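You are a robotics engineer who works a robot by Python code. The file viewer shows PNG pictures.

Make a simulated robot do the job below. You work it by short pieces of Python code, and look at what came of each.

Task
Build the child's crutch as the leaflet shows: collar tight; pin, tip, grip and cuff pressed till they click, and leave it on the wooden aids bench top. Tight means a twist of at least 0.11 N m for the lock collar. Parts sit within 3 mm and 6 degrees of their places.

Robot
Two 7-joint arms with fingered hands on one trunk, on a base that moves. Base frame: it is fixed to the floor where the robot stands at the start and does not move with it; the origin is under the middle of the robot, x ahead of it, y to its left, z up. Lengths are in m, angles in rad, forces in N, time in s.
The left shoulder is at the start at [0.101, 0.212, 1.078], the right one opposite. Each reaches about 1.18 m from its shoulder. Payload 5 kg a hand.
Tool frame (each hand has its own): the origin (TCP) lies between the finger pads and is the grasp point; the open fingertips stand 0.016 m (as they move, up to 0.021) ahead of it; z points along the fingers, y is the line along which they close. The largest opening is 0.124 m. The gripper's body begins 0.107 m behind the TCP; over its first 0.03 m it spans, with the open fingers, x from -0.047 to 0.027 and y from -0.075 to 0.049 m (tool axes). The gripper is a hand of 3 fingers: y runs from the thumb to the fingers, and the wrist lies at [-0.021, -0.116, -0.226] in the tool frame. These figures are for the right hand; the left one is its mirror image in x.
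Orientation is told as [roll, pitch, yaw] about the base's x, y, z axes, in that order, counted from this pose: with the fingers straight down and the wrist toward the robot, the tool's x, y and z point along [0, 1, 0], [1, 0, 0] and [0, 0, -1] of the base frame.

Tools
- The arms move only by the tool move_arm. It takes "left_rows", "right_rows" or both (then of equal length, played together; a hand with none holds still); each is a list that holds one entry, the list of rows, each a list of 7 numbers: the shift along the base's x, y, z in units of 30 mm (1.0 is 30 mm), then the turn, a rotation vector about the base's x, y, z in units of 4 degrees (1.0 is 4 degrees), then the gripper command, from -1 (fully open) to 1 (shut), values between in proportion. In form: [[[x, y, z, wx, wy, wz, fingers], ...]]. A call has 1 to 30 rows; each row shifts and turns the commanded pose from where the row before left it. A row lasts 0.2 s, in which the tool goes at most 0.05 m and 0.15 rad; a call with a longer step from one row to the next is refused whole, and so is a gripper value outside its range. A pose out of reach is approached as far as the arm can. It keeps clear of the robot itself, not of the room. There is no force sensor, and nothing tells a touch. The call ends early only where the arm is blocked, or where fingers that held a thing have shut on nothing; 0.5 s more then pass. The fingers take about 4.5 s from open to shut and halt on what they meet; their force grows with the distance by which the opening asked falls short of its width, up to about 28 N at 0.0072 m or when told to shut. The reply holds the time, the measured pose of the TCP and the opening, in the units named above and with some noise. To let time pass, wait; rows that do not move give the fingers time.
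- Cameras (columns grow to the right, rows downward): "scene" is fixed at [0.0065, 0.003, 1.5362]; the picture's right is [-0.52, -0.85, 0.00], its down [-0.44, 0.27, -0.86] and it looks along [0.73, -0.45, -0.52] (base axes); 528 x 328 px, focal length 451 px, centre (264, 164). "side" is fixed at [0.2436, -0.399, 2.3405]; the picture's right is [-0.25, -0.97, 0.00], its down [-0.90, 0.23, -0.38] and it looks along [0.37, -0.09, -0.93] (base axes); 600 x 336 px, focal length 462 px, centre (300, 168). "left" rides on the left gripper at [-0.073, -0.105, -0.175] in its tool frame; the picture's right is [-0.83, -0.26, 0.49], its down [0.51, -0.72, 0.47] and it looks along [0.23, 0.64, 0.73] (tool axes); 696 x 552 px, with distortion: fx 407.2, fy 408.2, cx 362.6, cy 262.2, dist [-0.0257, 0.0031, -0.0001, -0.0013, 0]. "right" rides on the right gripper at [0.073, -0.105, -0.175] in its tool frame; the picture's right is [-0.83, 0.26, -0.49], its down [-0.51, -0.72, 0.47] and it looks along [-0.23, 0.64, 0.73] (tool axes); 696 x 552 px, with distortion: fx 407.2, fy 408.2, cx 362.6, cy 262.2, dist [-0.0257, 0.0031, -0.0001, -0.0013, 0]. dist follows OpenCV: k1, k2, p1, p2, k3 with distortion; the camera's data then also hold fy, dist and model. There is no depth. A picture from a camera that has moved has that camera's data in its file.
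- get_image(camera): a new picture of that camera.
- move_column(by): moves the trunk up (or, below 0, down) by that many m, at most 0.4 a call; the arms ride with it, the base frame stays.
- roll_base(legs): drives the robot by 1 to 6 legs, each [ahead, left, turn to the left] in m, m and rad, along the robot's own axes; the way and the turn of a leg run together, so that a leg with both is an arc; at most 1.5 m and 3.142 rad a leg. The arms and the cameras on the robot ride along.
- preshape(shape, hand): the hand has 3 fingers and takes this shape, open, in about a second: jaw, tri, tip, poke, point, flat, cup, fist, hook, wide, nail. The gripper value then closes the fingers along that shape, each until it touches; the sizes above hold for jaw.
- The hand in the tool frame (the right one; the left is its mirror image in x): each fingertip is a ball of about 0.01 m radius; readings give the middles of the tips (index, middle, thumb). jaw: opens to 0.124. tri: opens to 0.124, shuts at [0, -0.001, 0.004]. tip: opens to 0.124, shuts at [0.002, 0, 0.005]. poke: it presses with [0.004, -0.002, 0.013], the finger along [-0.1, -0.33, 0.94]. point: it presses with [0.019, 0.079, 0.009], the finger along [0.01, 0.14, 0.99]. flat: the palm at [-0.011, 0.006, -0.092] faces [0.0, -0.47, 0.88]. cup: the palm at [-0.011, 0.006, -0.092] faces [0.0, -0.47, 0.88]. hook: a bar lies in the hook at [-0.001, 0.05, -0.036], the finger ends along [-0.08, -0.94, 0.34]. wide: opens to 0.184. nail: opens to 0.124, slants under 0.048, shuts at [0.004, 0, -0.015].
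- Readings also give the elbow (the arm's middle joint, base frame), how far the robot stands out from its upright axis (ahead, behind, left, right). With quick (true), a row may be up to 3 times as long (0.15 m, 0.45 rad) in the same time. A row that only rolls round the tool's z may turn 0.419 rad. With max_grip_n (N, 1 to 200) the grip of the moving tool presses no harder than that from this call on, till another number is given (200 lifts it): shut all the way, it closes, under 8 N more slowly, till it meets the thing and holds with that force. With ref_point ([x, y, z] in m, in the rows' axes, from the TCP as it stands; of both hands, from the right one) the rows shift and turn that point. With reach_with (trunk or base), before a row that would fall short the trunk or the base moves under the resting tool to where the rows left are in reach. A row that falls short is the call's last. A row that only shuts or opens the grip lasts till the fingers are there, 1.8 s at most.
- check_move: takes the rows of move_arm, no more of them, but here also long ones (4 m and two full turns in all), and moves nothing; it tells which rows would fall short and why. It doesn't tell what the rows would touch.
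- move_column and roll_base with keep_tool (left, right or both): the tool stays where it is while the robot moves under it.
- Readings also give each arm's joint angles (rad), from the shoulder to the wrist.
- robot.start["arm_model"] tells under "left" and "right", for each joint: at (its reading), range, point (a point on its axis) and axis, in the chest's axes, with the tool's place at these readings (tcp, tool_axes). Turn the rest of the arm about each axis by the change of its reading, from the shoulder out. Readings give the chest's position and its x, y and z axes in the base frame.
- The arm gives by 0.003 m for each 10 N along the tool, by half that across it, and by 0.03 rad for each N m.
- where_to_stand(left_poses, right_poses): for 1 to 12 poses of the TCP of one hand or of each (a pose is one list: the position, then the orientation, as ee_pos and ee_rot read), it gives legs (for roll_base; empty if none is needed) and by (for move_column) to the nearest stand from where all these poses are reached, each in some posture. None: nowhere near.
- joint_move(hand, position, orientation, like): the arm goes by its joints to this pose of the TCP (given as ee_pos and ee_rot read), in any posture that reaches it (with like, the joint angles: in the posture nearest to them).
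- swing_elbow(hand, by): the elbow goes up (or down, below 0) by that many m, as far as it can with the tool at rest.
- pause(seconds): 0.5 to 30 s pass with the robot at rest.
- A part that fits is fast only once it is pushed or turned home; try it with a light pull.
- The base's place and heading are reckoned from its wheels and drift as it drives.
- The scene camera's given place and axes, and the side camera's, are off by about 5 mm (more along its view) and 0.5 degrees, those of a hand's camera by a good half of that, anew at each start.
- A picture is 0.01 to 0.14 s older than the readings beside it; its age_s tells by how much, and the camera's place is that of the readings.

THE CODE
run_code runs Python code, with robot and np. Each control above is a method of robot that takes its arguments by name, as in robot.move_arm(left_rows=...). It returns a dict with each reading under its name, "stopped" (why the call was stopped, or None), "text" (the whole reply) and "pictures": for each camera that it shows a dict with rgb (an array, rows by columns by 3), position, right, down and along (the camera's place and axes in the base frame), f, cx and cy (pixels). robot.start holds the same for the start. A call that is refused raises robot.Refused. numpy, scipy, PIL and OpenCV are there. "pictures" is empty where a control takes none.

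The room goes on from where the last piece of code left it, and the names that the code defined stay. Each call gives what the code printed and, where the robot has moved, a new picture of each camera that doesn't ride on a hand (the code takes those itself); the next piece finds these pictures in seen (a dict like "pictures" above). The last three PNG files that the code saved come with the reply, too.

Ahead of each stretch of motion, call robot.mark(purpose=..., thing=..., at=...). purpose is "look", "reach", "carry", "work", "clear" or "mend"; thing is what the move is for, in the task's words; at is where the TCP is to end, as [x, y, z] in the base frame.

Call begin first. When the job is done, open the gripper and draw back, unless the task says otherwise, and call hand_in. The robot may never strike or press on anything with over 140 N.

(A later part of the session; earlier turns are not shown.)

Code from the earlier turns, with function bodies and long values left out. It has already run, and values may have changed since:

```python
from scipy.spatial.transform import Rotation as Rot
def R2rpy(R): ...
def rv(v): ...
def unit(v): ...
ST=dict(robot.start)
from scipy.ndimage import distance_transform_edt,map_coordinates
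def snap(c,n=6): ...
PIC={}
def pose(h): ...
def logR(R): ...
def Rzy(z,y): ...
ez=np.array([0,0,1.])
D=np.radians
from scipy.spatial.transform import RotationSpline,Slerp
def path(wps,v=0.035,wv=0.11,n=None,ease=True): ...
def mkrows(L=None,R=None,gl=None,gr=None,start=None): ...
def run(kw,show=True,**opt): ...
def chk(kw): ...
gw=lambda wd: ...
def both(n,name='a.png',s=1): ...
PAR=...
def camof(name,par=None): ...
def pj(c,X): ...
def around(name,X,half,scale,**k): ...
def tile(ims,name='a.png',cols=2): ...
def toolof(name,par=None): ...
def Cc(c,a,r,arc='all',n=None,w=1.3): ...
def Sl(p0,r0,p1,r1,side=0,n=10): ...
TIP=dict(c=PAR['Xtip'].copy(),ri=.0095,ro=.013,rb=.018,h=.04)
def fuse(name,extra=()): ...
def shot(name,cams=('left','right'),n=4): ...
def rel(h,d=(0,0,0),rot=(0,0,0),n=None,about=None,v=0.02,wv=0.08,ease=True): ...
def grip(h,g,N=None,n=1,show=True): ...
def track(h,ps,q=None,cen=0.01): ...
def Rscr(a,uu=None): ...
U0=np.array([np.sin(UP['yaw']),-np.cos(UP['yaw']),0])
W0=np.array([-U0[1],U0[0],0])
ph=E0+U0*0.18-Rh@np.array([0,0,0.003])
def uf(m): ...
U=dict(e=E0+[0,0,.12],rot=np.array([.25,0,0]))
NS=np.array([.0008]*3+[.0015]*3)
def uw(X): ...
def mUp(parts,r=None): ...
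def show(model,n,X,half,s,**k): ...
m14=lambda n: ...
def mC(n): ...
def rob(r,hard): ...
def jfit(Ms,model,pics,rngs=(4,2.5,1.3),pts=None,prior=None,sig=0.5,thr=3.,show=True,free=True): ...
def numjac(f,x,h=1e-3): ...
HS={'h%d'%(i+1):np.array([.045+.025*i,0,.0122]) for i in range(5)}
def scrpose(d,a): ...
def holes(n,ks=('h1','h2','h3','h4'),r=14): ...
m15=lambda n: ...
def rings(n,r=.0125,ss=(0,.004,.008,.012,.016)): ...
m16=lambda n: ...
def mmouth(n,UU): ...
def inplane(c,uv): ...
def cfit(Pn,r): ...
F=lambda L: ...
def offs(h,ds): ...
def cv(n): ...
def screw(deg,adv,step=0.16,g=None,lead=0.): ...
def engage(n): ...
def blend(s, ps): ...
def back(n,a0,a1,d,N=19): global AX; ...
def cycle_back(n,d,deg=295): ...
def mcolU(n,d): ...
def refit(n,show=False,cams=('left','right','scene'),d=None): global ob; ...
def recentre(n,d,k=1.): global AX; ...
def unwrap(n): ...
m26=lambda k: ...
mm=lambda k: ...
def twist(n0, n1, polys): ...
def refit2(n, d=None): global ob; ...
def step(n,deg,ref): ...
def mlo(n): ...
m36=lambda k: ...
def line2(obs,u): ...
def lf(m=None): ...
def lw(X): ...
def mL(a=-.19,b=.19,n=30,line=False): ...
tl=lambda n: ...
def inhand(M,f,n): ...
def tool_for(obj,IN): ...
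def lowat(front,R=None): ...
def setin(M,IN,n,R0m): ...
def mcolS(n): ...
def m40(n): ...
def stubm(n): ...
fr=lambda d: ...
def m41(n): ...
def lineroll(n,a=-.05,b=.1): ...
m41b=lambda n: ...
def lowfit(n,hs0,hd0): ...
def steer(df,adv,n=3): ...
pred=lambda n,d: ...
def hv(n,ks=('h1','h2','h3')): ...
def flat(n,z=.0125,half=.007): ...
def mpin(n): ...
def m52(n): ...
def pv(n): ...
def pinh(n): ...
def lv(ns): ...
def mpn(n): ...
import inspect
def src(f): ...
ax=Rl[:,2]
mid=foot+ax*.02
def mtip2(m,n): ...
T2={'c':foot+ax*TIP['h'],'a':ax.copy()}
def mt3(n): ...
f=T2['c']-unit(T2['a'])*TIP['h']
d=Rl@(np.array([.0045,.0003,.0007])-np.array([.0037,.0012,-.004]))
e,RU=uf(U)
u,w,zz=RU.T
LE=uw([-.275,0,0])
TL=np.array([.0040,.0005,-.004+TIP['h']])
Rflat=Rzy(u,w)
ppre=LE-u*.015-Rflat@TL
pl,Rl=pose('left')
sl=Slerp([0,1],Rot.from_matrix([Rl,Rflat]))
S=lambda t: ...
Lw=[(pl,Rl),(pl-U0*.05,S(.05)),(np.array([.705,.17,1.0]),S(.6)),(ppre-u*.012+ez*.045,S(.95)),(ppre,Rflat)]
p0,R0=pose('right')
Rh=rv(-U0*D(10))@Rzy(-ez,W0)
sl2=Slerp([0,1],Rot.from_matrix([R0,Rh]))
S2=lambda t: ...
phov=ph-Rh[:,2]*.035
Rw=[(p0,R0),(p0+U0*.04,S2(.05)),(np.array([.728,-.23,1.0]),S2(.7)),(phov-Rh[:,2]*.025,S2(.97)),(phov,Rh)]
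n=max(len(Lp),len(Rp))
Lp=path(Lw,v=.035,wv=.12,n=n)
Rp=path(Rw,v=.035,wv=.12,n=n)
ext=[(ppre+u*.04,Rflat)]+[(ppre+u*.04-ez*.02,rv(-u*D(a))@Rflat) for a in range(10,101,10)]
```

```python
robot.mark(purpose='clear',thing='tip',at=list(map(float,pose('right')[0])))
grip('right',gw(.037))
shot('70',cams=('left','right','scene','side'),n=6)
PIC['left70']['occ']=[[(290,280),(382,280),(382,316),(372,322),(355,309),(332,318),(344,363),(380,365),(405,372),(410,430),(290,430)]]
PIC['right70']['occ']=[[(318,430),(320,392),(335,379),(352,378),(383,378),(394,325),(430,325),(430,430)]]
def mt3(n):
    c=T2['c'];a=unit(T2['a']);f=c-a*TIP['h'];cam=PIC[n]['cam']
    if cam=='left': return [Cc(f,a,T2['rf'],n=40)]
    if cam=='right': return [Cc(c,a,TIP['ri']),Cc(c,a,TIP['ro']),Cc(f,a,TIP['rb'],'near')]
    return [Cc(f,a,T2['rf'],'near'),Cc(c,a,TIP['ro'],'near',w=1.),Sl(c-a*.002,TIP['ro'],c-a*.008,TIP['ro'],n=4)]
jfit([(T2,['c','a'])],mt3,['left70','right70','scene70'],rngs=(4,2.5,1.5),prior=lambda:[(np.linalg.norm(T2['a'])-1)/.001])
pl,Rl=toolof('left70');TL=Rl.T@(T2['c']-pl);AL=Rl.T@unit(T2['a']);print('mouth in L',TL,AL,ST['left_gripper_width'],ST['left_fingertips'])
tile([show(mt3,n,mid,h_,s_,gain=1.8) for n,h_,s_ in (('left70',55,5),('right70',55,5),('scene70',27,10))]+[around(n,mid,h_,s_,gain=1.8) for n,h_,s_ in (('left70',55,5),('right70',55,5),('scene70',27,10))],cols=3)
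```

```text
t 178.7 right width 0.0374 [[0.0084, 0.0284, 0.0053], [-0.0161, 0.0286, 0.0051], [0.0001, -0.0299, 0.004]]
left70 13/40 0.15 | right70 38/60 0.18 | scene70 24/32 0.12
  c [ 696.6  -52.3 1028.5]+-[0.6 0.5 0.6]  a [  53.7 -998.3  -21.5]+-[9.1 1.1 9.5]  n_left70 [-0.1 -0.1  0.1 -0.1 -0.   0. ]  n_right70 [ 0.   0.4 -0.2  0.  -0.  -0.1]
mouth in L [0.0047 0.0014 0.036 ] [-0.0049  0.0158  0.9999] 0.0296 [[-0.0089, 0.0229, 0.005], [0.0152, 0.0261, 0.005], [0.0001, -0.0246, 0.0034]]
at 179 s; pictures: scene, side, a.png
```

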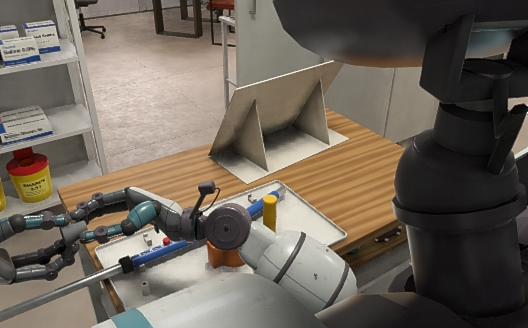

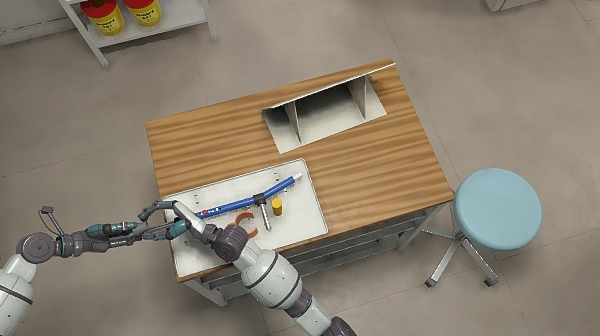

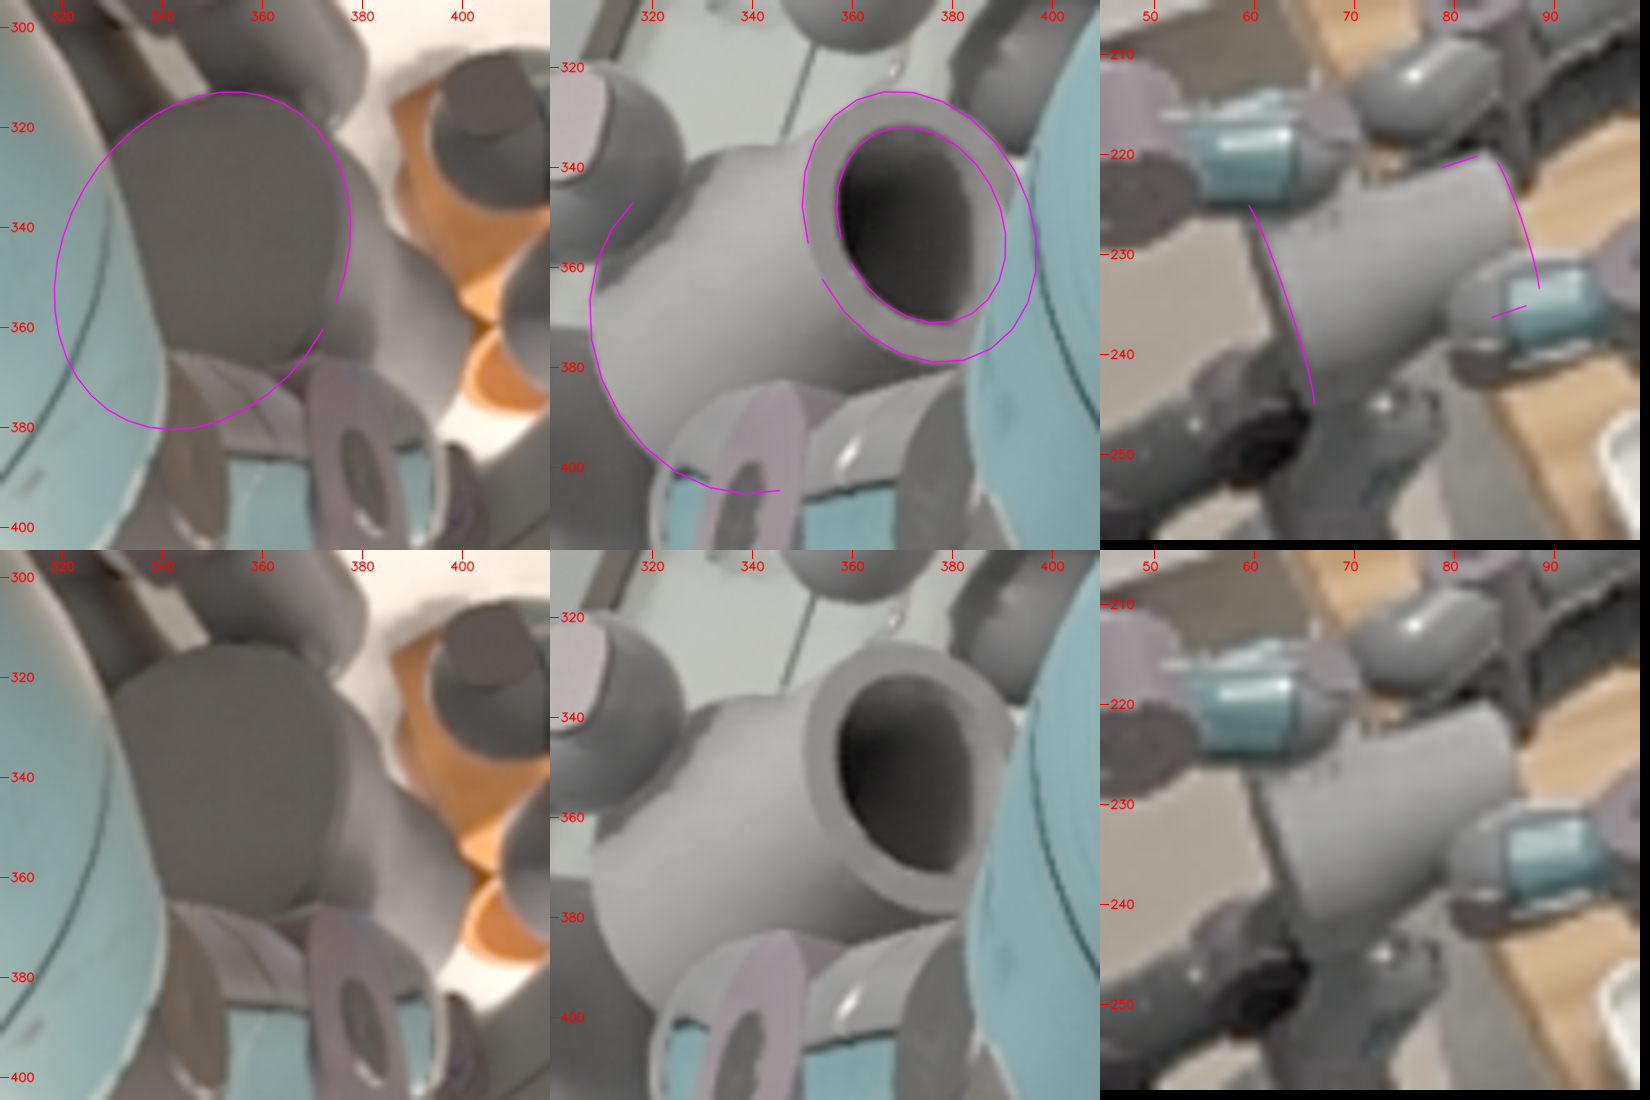

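```python
pl,Rl=pose('left');sl=Slerp([0,1],Rot.from_matrix([Rl,Rflat]));S=lambda t:sl(t).as_matrix()
Lw=[(pl,Rl),(pl-U0*.04,S(.02)),(np.array([.692,.205,.985]),S(.25))]
p0,R0=pose('right');sl2=Slerp([0,1],Rot.from_matrix([R0,Rh]));S2=lambda t:sl2(t).as_matrix()
Rw=[(p0,R0),(p0+U0*.04,S2(.05)),(np.array([.728,-.23,1.0]),S2(.7)),(phov-Rh[:,2]*.025,S2(.97)),(phov,Rh)]
Rp=path(Rw,v=.035,wv=.12);Lp=path(Lw,n=len(Rp))
robot.mark(purpose='carry',thing='tip',at=list(map(float,Lw[-1][0])))
run(mkrows(L=Lp,R=Rp))
shot('71',cams=('left','right','scene','side'));both('71')
```

```text
t 182.4 stopped: None
left [0.6904, 0.2051, 0.9863] [-1.567, 1.176, 0.05] w 0.0296 q [1.463, 1.391, -1.36, 1.543, 2.543, -1.004, 1.082] elb [0.1957, 0.4574, 1.2248]
right [0.7526, -0.2862, 0.9145] [0.005, 0.179, 0.054] w 0.0373 q [1.318, 0.55, -0.942, 1.834, 0.688, -1.618, 0.888] elb [0.4337, -0.657, 1.03]
left joints allow a turn about the tool's z of : [0.524, -1.571]
right joints allow a turn about the tool's z of : [2.094, -3.665]
at 182 s; pictures: scene, side, a.png
```

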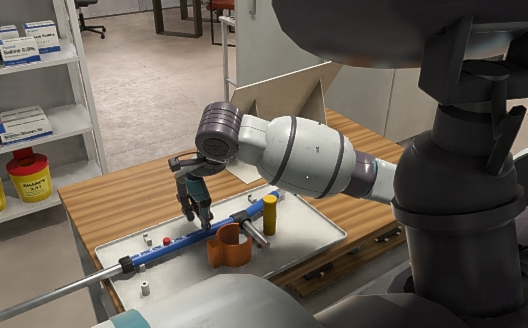

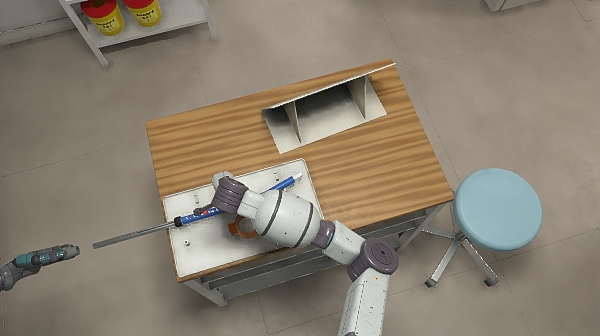

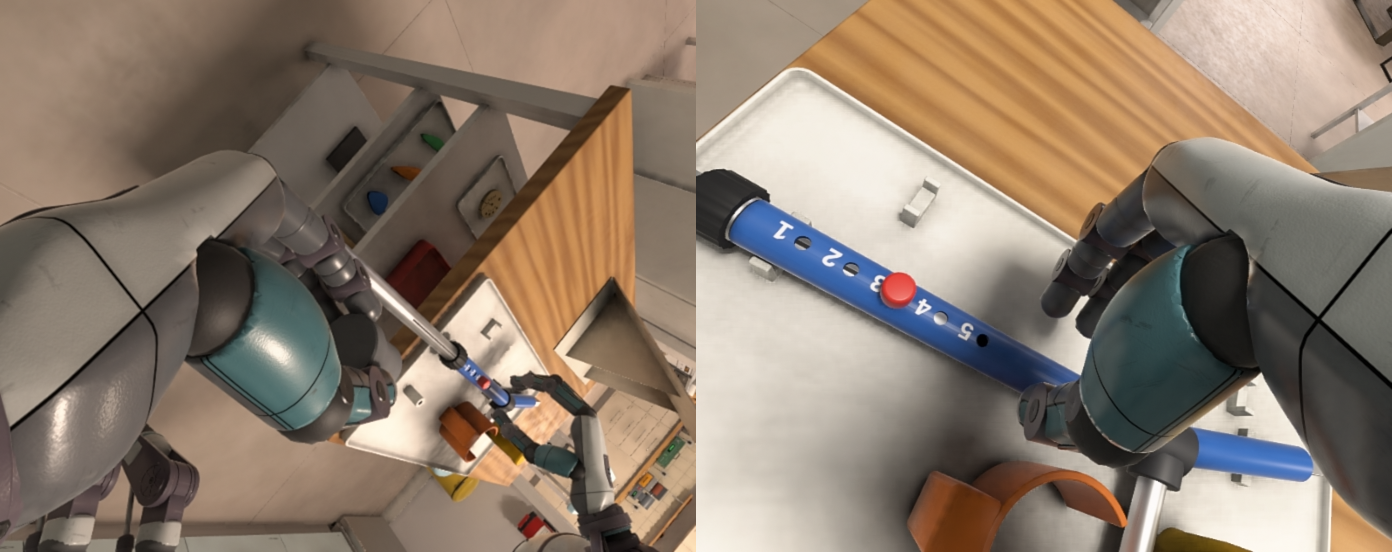

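```python
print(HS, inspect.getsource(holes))
U_old=dict(U)
PIC['right71']['occ']=[[(318,430),(320,392),(335,379),(383,370),(420,270),(696,270),(696,440),(420,470),(330,450)]]
parts={'right':'amt','scene':'ac','side':'','left':'a'}
jfit([(U,['e','rot'])],lambda n:mUp(parts[PIC[n]['cam']]),['right71','scene71','left71'],rngs=(3,2,1.3),prior=lambda:np.r_[(U['e']-U_old['e'])/.0012,(U['rot']-U_old['rot'])/[.003,.01,.005]])
p,R=toolof('right71');print(R.T@(uw([.18,0,0])-p))
tile([show(lambda n:mUp('amtcd'),'right71',uw([.1,0,0]),(220,150),3.5)],cols=1)
```

```text
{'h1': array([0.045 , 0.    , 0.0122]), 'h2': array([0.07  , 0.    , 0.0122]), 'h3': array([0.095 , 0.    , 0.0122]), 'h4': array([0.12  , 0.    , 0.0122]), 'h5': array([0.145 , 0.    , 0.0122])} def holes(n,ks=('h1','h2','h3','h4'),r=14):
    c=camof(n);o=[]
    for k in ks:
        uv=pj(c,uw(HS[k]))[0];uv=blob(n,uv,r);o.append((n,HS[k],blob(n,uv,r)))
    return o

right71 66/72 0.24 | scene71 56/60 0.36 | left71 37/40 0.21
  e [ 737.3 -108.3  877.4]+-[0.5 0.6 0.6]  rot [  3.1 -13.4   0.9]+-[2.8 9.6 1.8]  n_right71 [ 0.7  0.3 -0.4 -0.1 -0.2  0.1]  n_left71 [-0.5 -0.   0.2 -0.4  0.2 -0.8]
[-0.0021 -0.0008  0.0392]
at 182 s; pictures: a.png
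```

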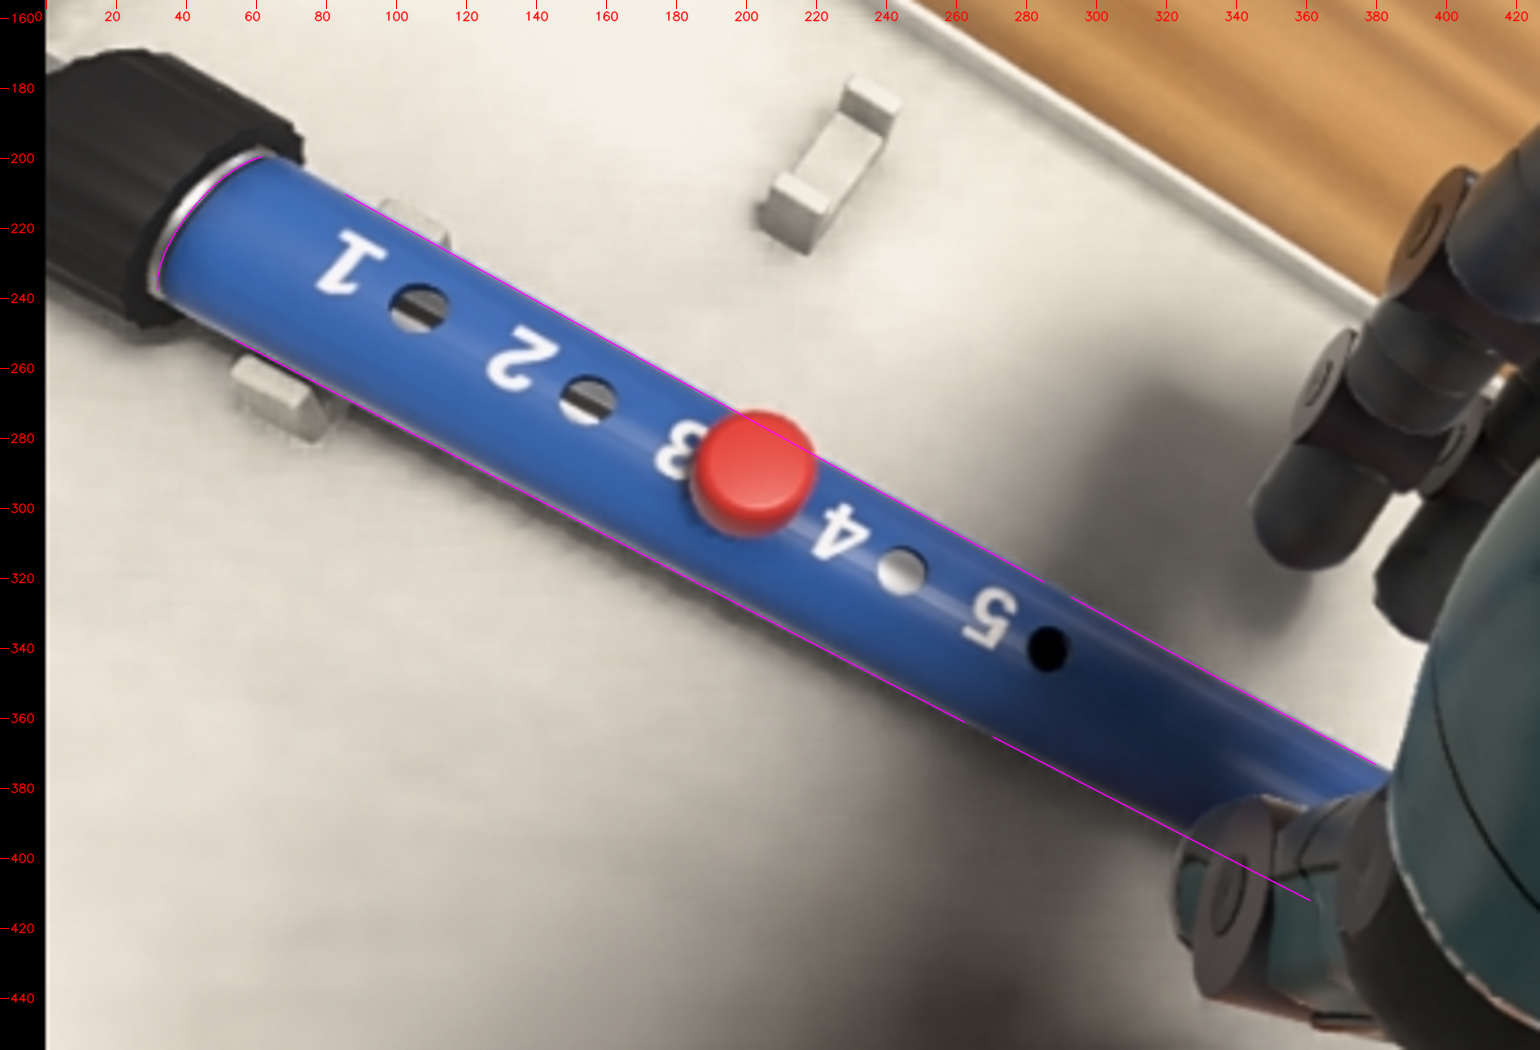

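```python
d=R@np.array([0,-.0008,.0392-.0035])
robot.mark(purpose='reach',thing='upper tube',at=list(map(float,p+d)))
run(mkrows(R=rel('right',d,n=4),gr=gw(.034)),show=False)
grip('right',1,200,n=2)
shot('72',cams=('left','right','scene','side'),n=6)
LT={'p':uw([-.275,0,0]),'q':uw([0,0,0])}
def mLT(n,s0=None):
    a=unit(LT['q']-LT['p']);cam=PIC[n]['cam'];o=[Sl(LT['p']+a*.004,.0095,LT['p']+a*.08,.0095,n=14),Sl(LT['p']+a*.085,.0095,LT['q']-a*.03,.0095,n=14)]
    if cam in('side','left'): o+=[Cc(LT['p']+a*.0005,a,.0092,'far' if cam=='left' else 'near',w=.9)]
    return o
tile([show(mLT,'left72',uw([-.17,0,0]),80,5),show(mLT,'side72',uw([-.17,0,0]),(55,30),7)])
```

```text
t 185.0 right width 0.0217 [[0.0091, 0.0196, 0.0039], [-0.0152, 0.0211, 0.0051], [0.0, -0.0193, 0.0025]]
at 185 s; pictures: scene, side, a.png
```

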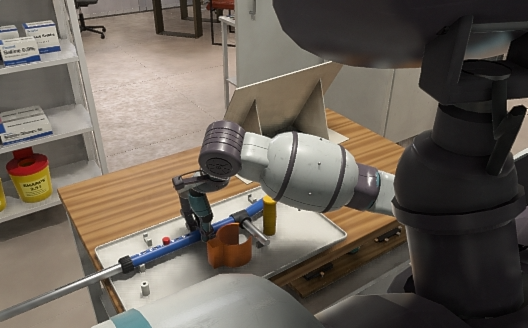

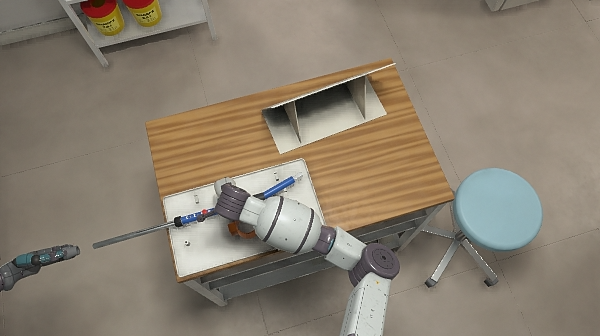

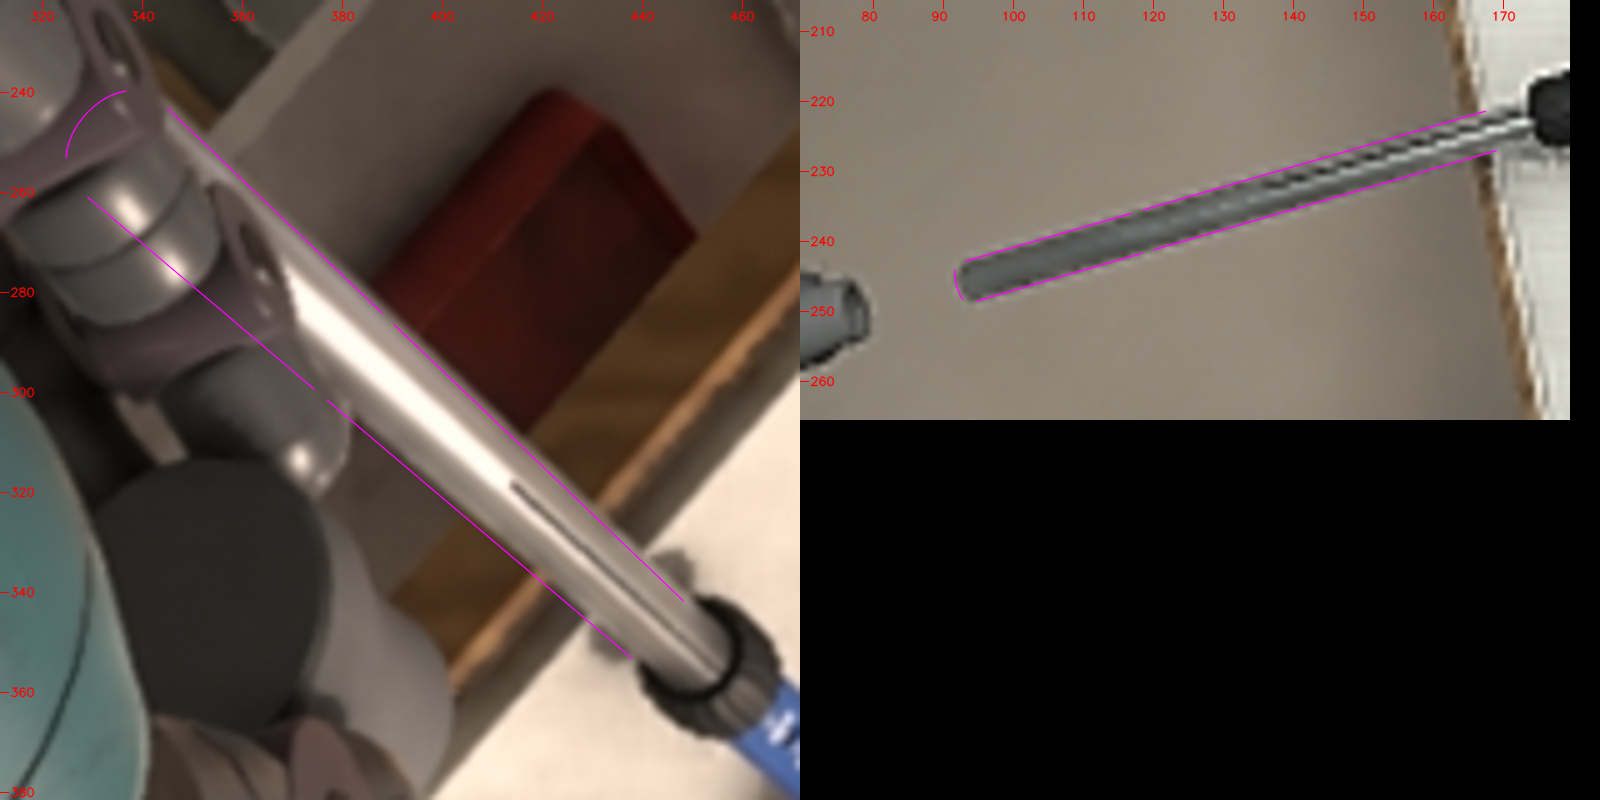

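```python
PIC['left72']['occ']=[[(290,200),(335,215),(346,245),(356,256),(372,280),(384,303),(378,322),(405,355),(405,430),(290,430)]]
LT0={k:v.copy() for k,v in LT.items()}
jfit([(LT,['p','q'])],mLT,['left72','side72','scene72'],rngs=(2.5,1.5),prior=lambda:np.r_[(LT['q']-LT0['q'])/.0008,(LT['p']-LT0['p'])/.002])
ua=unit(LT['q']-LT['p']);print(ua)
def align(R,a_tool,a_w):
    a=R@a_tool;c=np.cross(a,a_w);return rv(unit(c)*np.arcsin(np.linalg.norm(c)))@R if np.linalg.norm(c)>1e-9 else R
Rin=align(Rzy(ua,W0),AL,ua);ppre=LT['p']-ua*.012-Rin@TL
pl,Rl=pose('left');sl=Slerp([0,1],Rot.from_matrix([Rl,Rin]));S=lambda t:sl(t).as_matrix()
Lp=path([(pl,Rl),(ppre-ua*.012+ez*.035-W0*.006,S(.8)),(ppre,Rin)],v=.03,wv=.12)
print([ (p_+R_@TL).round(3).tolist() for p_,R_ in Lp])
robot.mark(purpose='carry',thing='tip',at=list(map(float,ppre)))
run(mkrows(L=Lp),max_grip_n=200)
shot('73',cams=('left','right','scene','side'),n=6)
def mTipL(n,ref=None):
    p,R=toolof(ref or 'left'+n[-2:]);c=p+R@TL;a=R@AL;return [Cc(c,a,TIP['ro']),Cc(c-a*TIP['h'],a,.0185)]
tile([show(lambda n:mLT(n)+mTipL(n),'left73',uw([-.24,0,0]),80,5,gain=1.5),show(lambda n:mLT(n)+mTipL(n),'side73',uw([-.27,0,0]),(40,40),10)])
```

```text
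left72 39/68 0.32 | side72 66/68 0.18 | scene72 39/56 0.24
  p [722.9 165.5 876.2]+-[0.6 1.1 1.2]  q [ 737.9 -108.3  877.1]+-[0.5 0.8 0.7]  n_left72 [-0.8 -0.  -0.   0.1  0.3 -1.2]
[ 0.055  -0.9985  0.0034]
[[0.69, 0.172, 0.982], [0.692, 0.177, 0.978], [0.695, 0.181, 0.973], [0.698, 0.184, 0.965], [0.701, 0.187, 0.957], [0.704, 0.188, 0.947], [0.707, 0.189, 0.936], [0.71, 0.189, 0.925], [0.714, 0.189, 0.913], [0.717, 0.187, 0.899], [0.721, 0.181, 0.884], [0.722, 0.177, 0.876]]
t 188.0 stopped: None
left [0.7193, 0.2145, 0.8796] [-1.568, -0.002, 0.043] w 0.0274 q [0.597, 0.913, -0.29, 1.239, 2.695, -0.995, -0.295] elb [0.1778, 0.3642, 0.9868]
left joints allow a turn about the tool's z of : [1.222, -2.443]
at 188 s; pictures: scene, side, a.png
```

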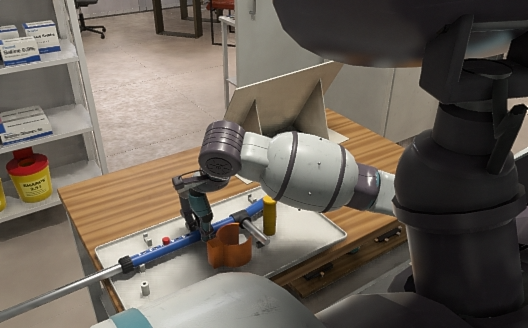

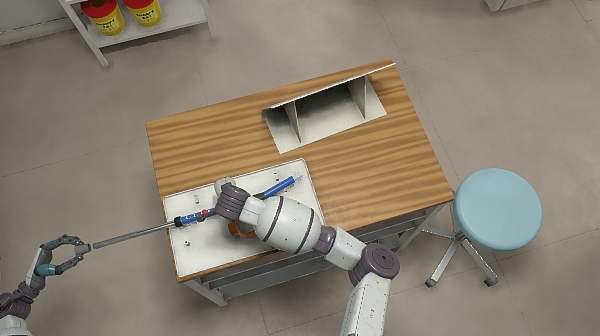

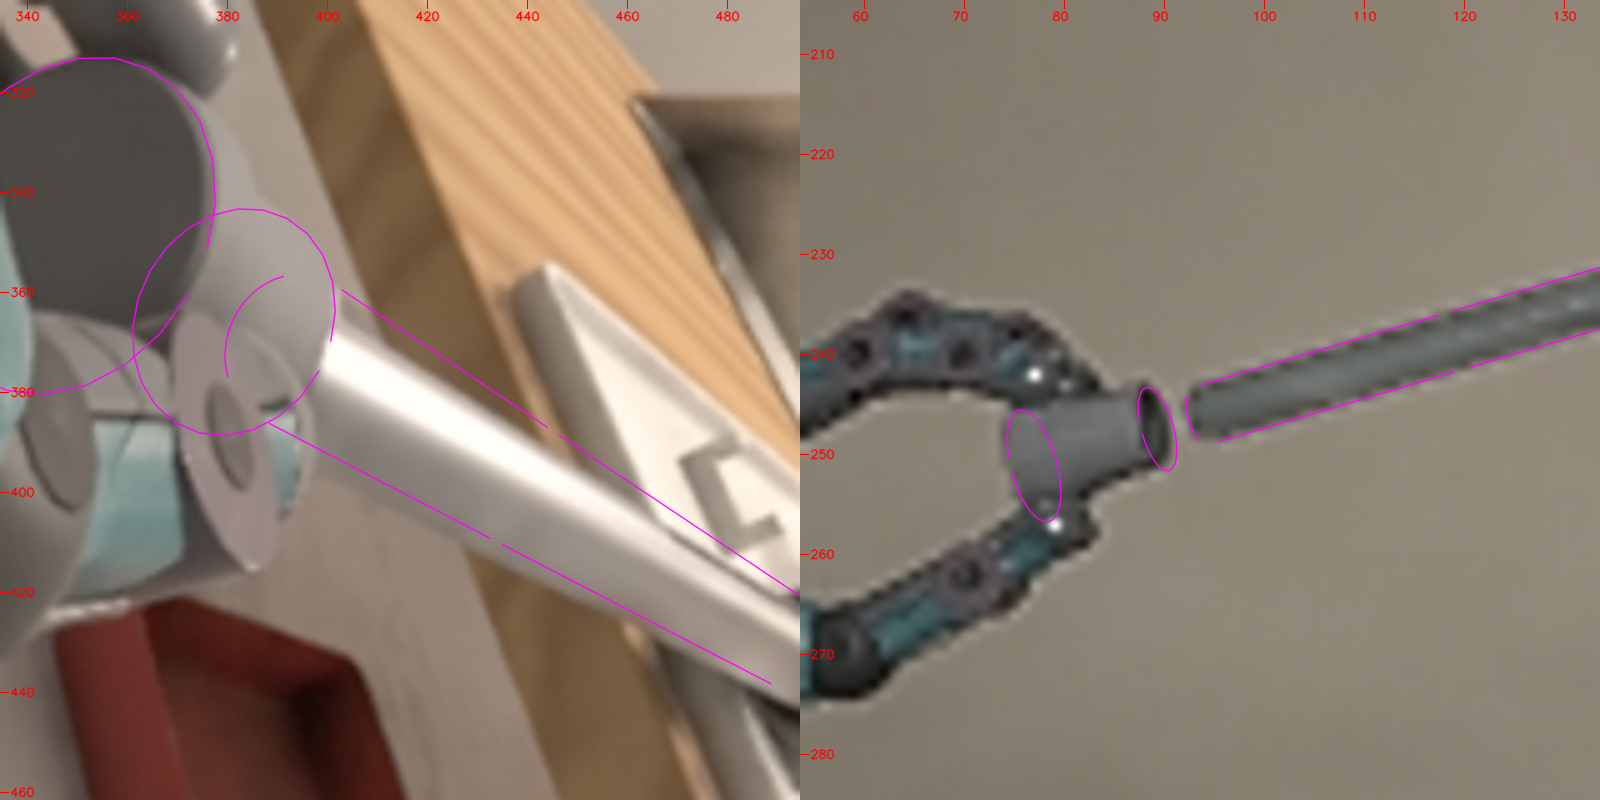

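```python
tile([show(lambda n:mLT(n)+mUp('amtcd'),'left73',(500,430),(150,110),5,gain=1.3),show(lambda n:mLT(n)+mUp('amtcd'),'scene73',(100,260),(105,60),7)],cols=1)
print(PIC['left73']['tool'],PIC['left73']['tools']['left'], ST['left_fingertips'])
```

```text
(array([0.7195, 0.2145, 0.8799]), array([[ 0.0014,  0.9991,  0.0422],
       [ 0.0043,  0.0422, -0.9991],
       [-1.    ,  0.0016, -0.0043]])) (array([0.7193, 0.2145, 0.8796]), array([[ 0.0019,  0.9991,  0.043 ],
       [ 0.0029,  0.043 , -0.9991],
       [-1.    ,  0.002 , -0.0028]])) [[-0.0089, 0.0229, 0.005], [0.0158, 0.0249, 0.0042], [-0.0014, -0.0235, 0.0029]]
at 188 s; pictures: none, as the robot has not moved
```

```python
tile([show(lambda n:mLT(n)+mUp('amtcd'),'left73',(500,430),(150,110),5,gain=1.3)],'a.png',cols=1);tile([show(lambda n:mLT(n)+mUp('amtcd'),'scene73',(105,260),(105,60),7)],'b.png',cols=1)
```

```text
at 188 s; pictures: a.png, b.png
```

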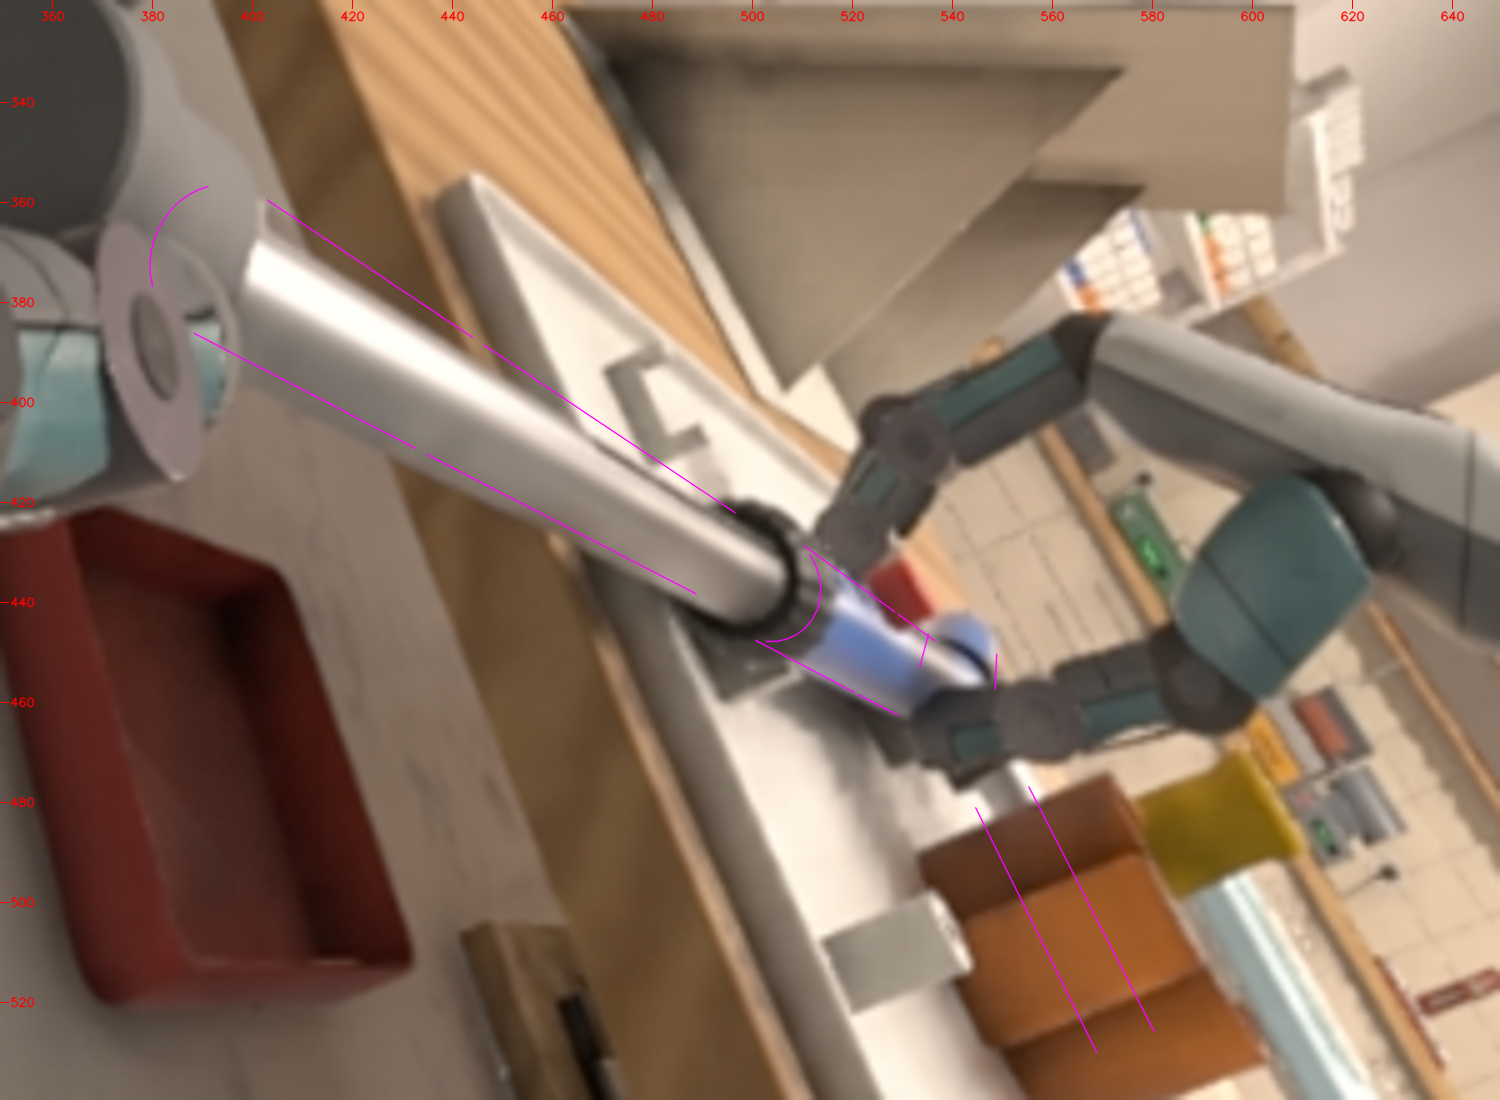

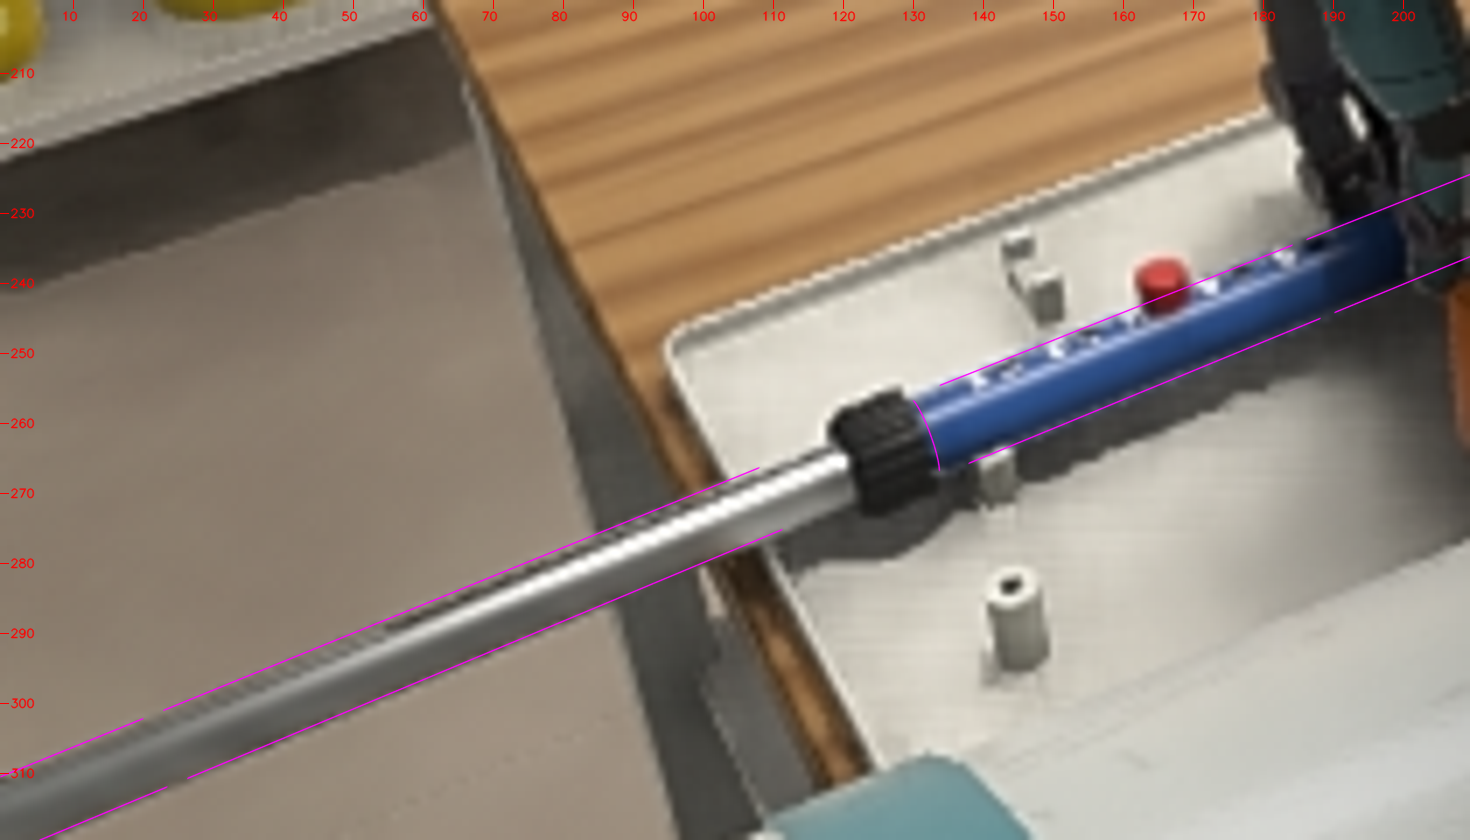

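```python
print(NS);NS0=NS.copy()
PIC['left73']['occ']=[[(290,280),(384,280),(384,316),(374,324),(355,309),(332,318),(344,361),(380,361),(396,376),(400,398),(385,430),(290,430)]]
TH={'c':TL.copy(),'a':AL.copy()}
def mBoth(n,ref=None):
    ref=ref or 'left'+n[-2:];p,R=toolof(ref);c=p+R@TH['c'];a=R@unit(TH['a']);cam=PIC[n]['cam'];b=unit(LT['q']-LT['p'])
    if cam=='left': return [Sl(LT['p']+b*.016,.0095,LT['p']+b*.1,.0095,n=20),Sl(LT['p']+b*.105,.0095,LT['q']-b*.04,.0095,n=14),Cc(c-a*TIP['h'],a,.0185,n=40),Cc(c,a,TIP['ro'],'near',n=16)]+mUp('a')
    if cam=='side': return mLT(n)+[Cc(c,a,TIP['ri'],n=16),Cc(c,a,TIP['ro'],'far',n=12,w=1.57),Sl(c,TIP['ro'],c-a*.009,TIP['ro'],n=8)]
    return mLT(n)+mUp('a')
NS[:3]=.003;NS[3:]=.004
LT['p']=LT['p']-np.array([.001,0,.002]);PAR['n_left73']=np.array([.001,0,.003,0,0,0])
jfit([(LT,['p','q']),(TH,['c','a'])],mBoth,['left73','side73','scene73'],rngs=(4,2.5,1.5,1.3),prior=lambda:np.r_[(LT['q']-LT0['q'])/.0008,(TH['c']-TL)/.0008,(TH['a']-AL)/.01])
p,R=toolof('left73');c=p+R@TH['c'];b=unit(LT['q']-LT['p']);off=LT['p']-c;print('tube end - mouth',(off*1e3).round(1),'lat',((off-b*(off@b))*1e3).round(1),'ang',np.cross(R@unit(TH['a']),b).round(3))
tile([show(mBoth,'left73',uw([-.24,0,0]),80,5,gain=1.5),show(mBoth,'side73',uw([-.27,0,0]),(25,25),16)])
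```

```text
[0.0008 0.0008 0.0008 0.0015 0.0015 0.0015]
left73 113/164 0.33 | side73 100/112 0.28 | scene73 71/96 0.33
  p [725.9 167.6 870.8]+-[1.3 1.5 1.5]  q [ 737.3 -108.3  877.7]+-[0.6 0.8 0.5]  c [ 4.9  1.6 36.1]+-[0.3 0.4 0.6]  a [  0.9  17.2 999.8]+-[5.2 7.6 9.9]  n_left73 [-1.9 -0.3  3.9 -0.9  0.5 -1.9]
tube end - mouth [  5.3 -10.5  -8. ] lat [ 4.9 -0.  -8.2] ang [-0.029 -0.002 -0.016]
at 188 s; pictures: a.png
```

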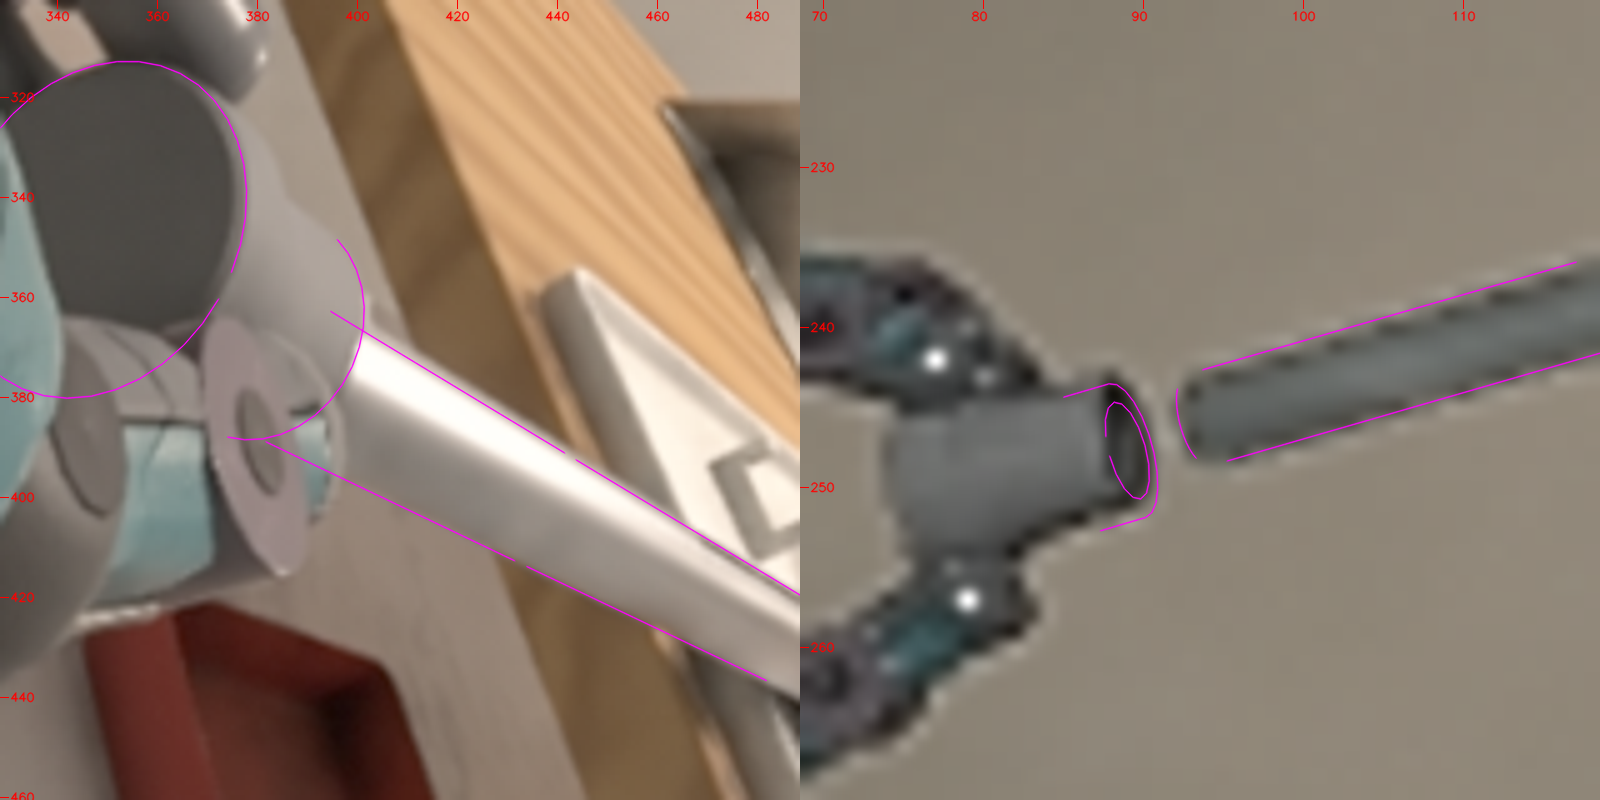

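```python
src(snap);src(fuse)
shot('74',cams=('left','side','scene'),n=10)
print(PIC['left74']['tool'][0],PIC['left73']['tool'][0],PIC['left74']['position'],PIC['left73']['position'])
def strip(n,P0,P1,half,sc=8,N=None,lo=None,hi=None):
    c=camof(n);a,b=pj(c,np.array([P0,P1]));L=np.linalg.norm(b-a);t=(b-a)/L;nn=np.array([-t[1],t[0]])
    s=np.arange(0,L,1/sc);k=np.arange(-half,half+1e-6,1/sc);xy=a+s[None,:,None]*t+k[:,None,None]*nn
    im=np.stack([map_coordinates(c['rgb'][...,ch].astype(float),[xy[...,1],xy[...,0]],order=3) for ch in range(3)],-1);return im,s,k
b=unit(LT['q']-LT['p'])
im,s_,k_=strip('left74',LT['p'],LT['q'],28,sc=9);im2,s2,k2=strip('side74',LT['p']-b*.06,LT['p']+b*.08,12,sc=28)
en=lambda im,lo,hi:np.clip((im-lo)/(hi-lo)*255,0,255).astype(np.uint8)
A=en(im,90,200);B=en(im2,50,160);A[len(k_)//2,::4]=[255,0,255];B[len(k2)//2,::4]=[255,0,255]
tile([A,B],cols=1)
```

```text
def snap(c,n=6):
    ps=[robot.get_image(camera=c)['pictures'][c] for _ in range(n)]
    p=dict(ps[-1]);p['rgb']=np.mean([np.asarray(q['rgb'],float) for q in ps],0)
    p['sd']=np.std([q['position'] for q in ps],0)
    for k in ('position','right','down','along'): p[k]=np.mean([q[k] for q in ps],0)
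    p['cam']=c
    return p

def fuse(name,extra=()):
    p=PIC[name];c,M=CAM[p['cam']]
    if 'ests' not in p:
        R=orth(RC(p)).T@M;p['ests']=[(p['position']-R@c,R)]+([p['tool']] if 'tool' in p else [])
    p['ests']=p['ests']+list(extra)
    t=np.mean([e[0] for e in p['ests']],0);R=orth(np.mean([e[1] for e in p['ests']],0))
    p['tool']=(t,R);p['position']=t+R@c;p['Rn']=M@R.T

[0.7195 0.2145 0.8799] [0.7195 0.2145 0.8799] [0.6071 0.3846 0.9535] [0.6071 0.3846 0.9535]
at 188 s; pictures: a.png
```

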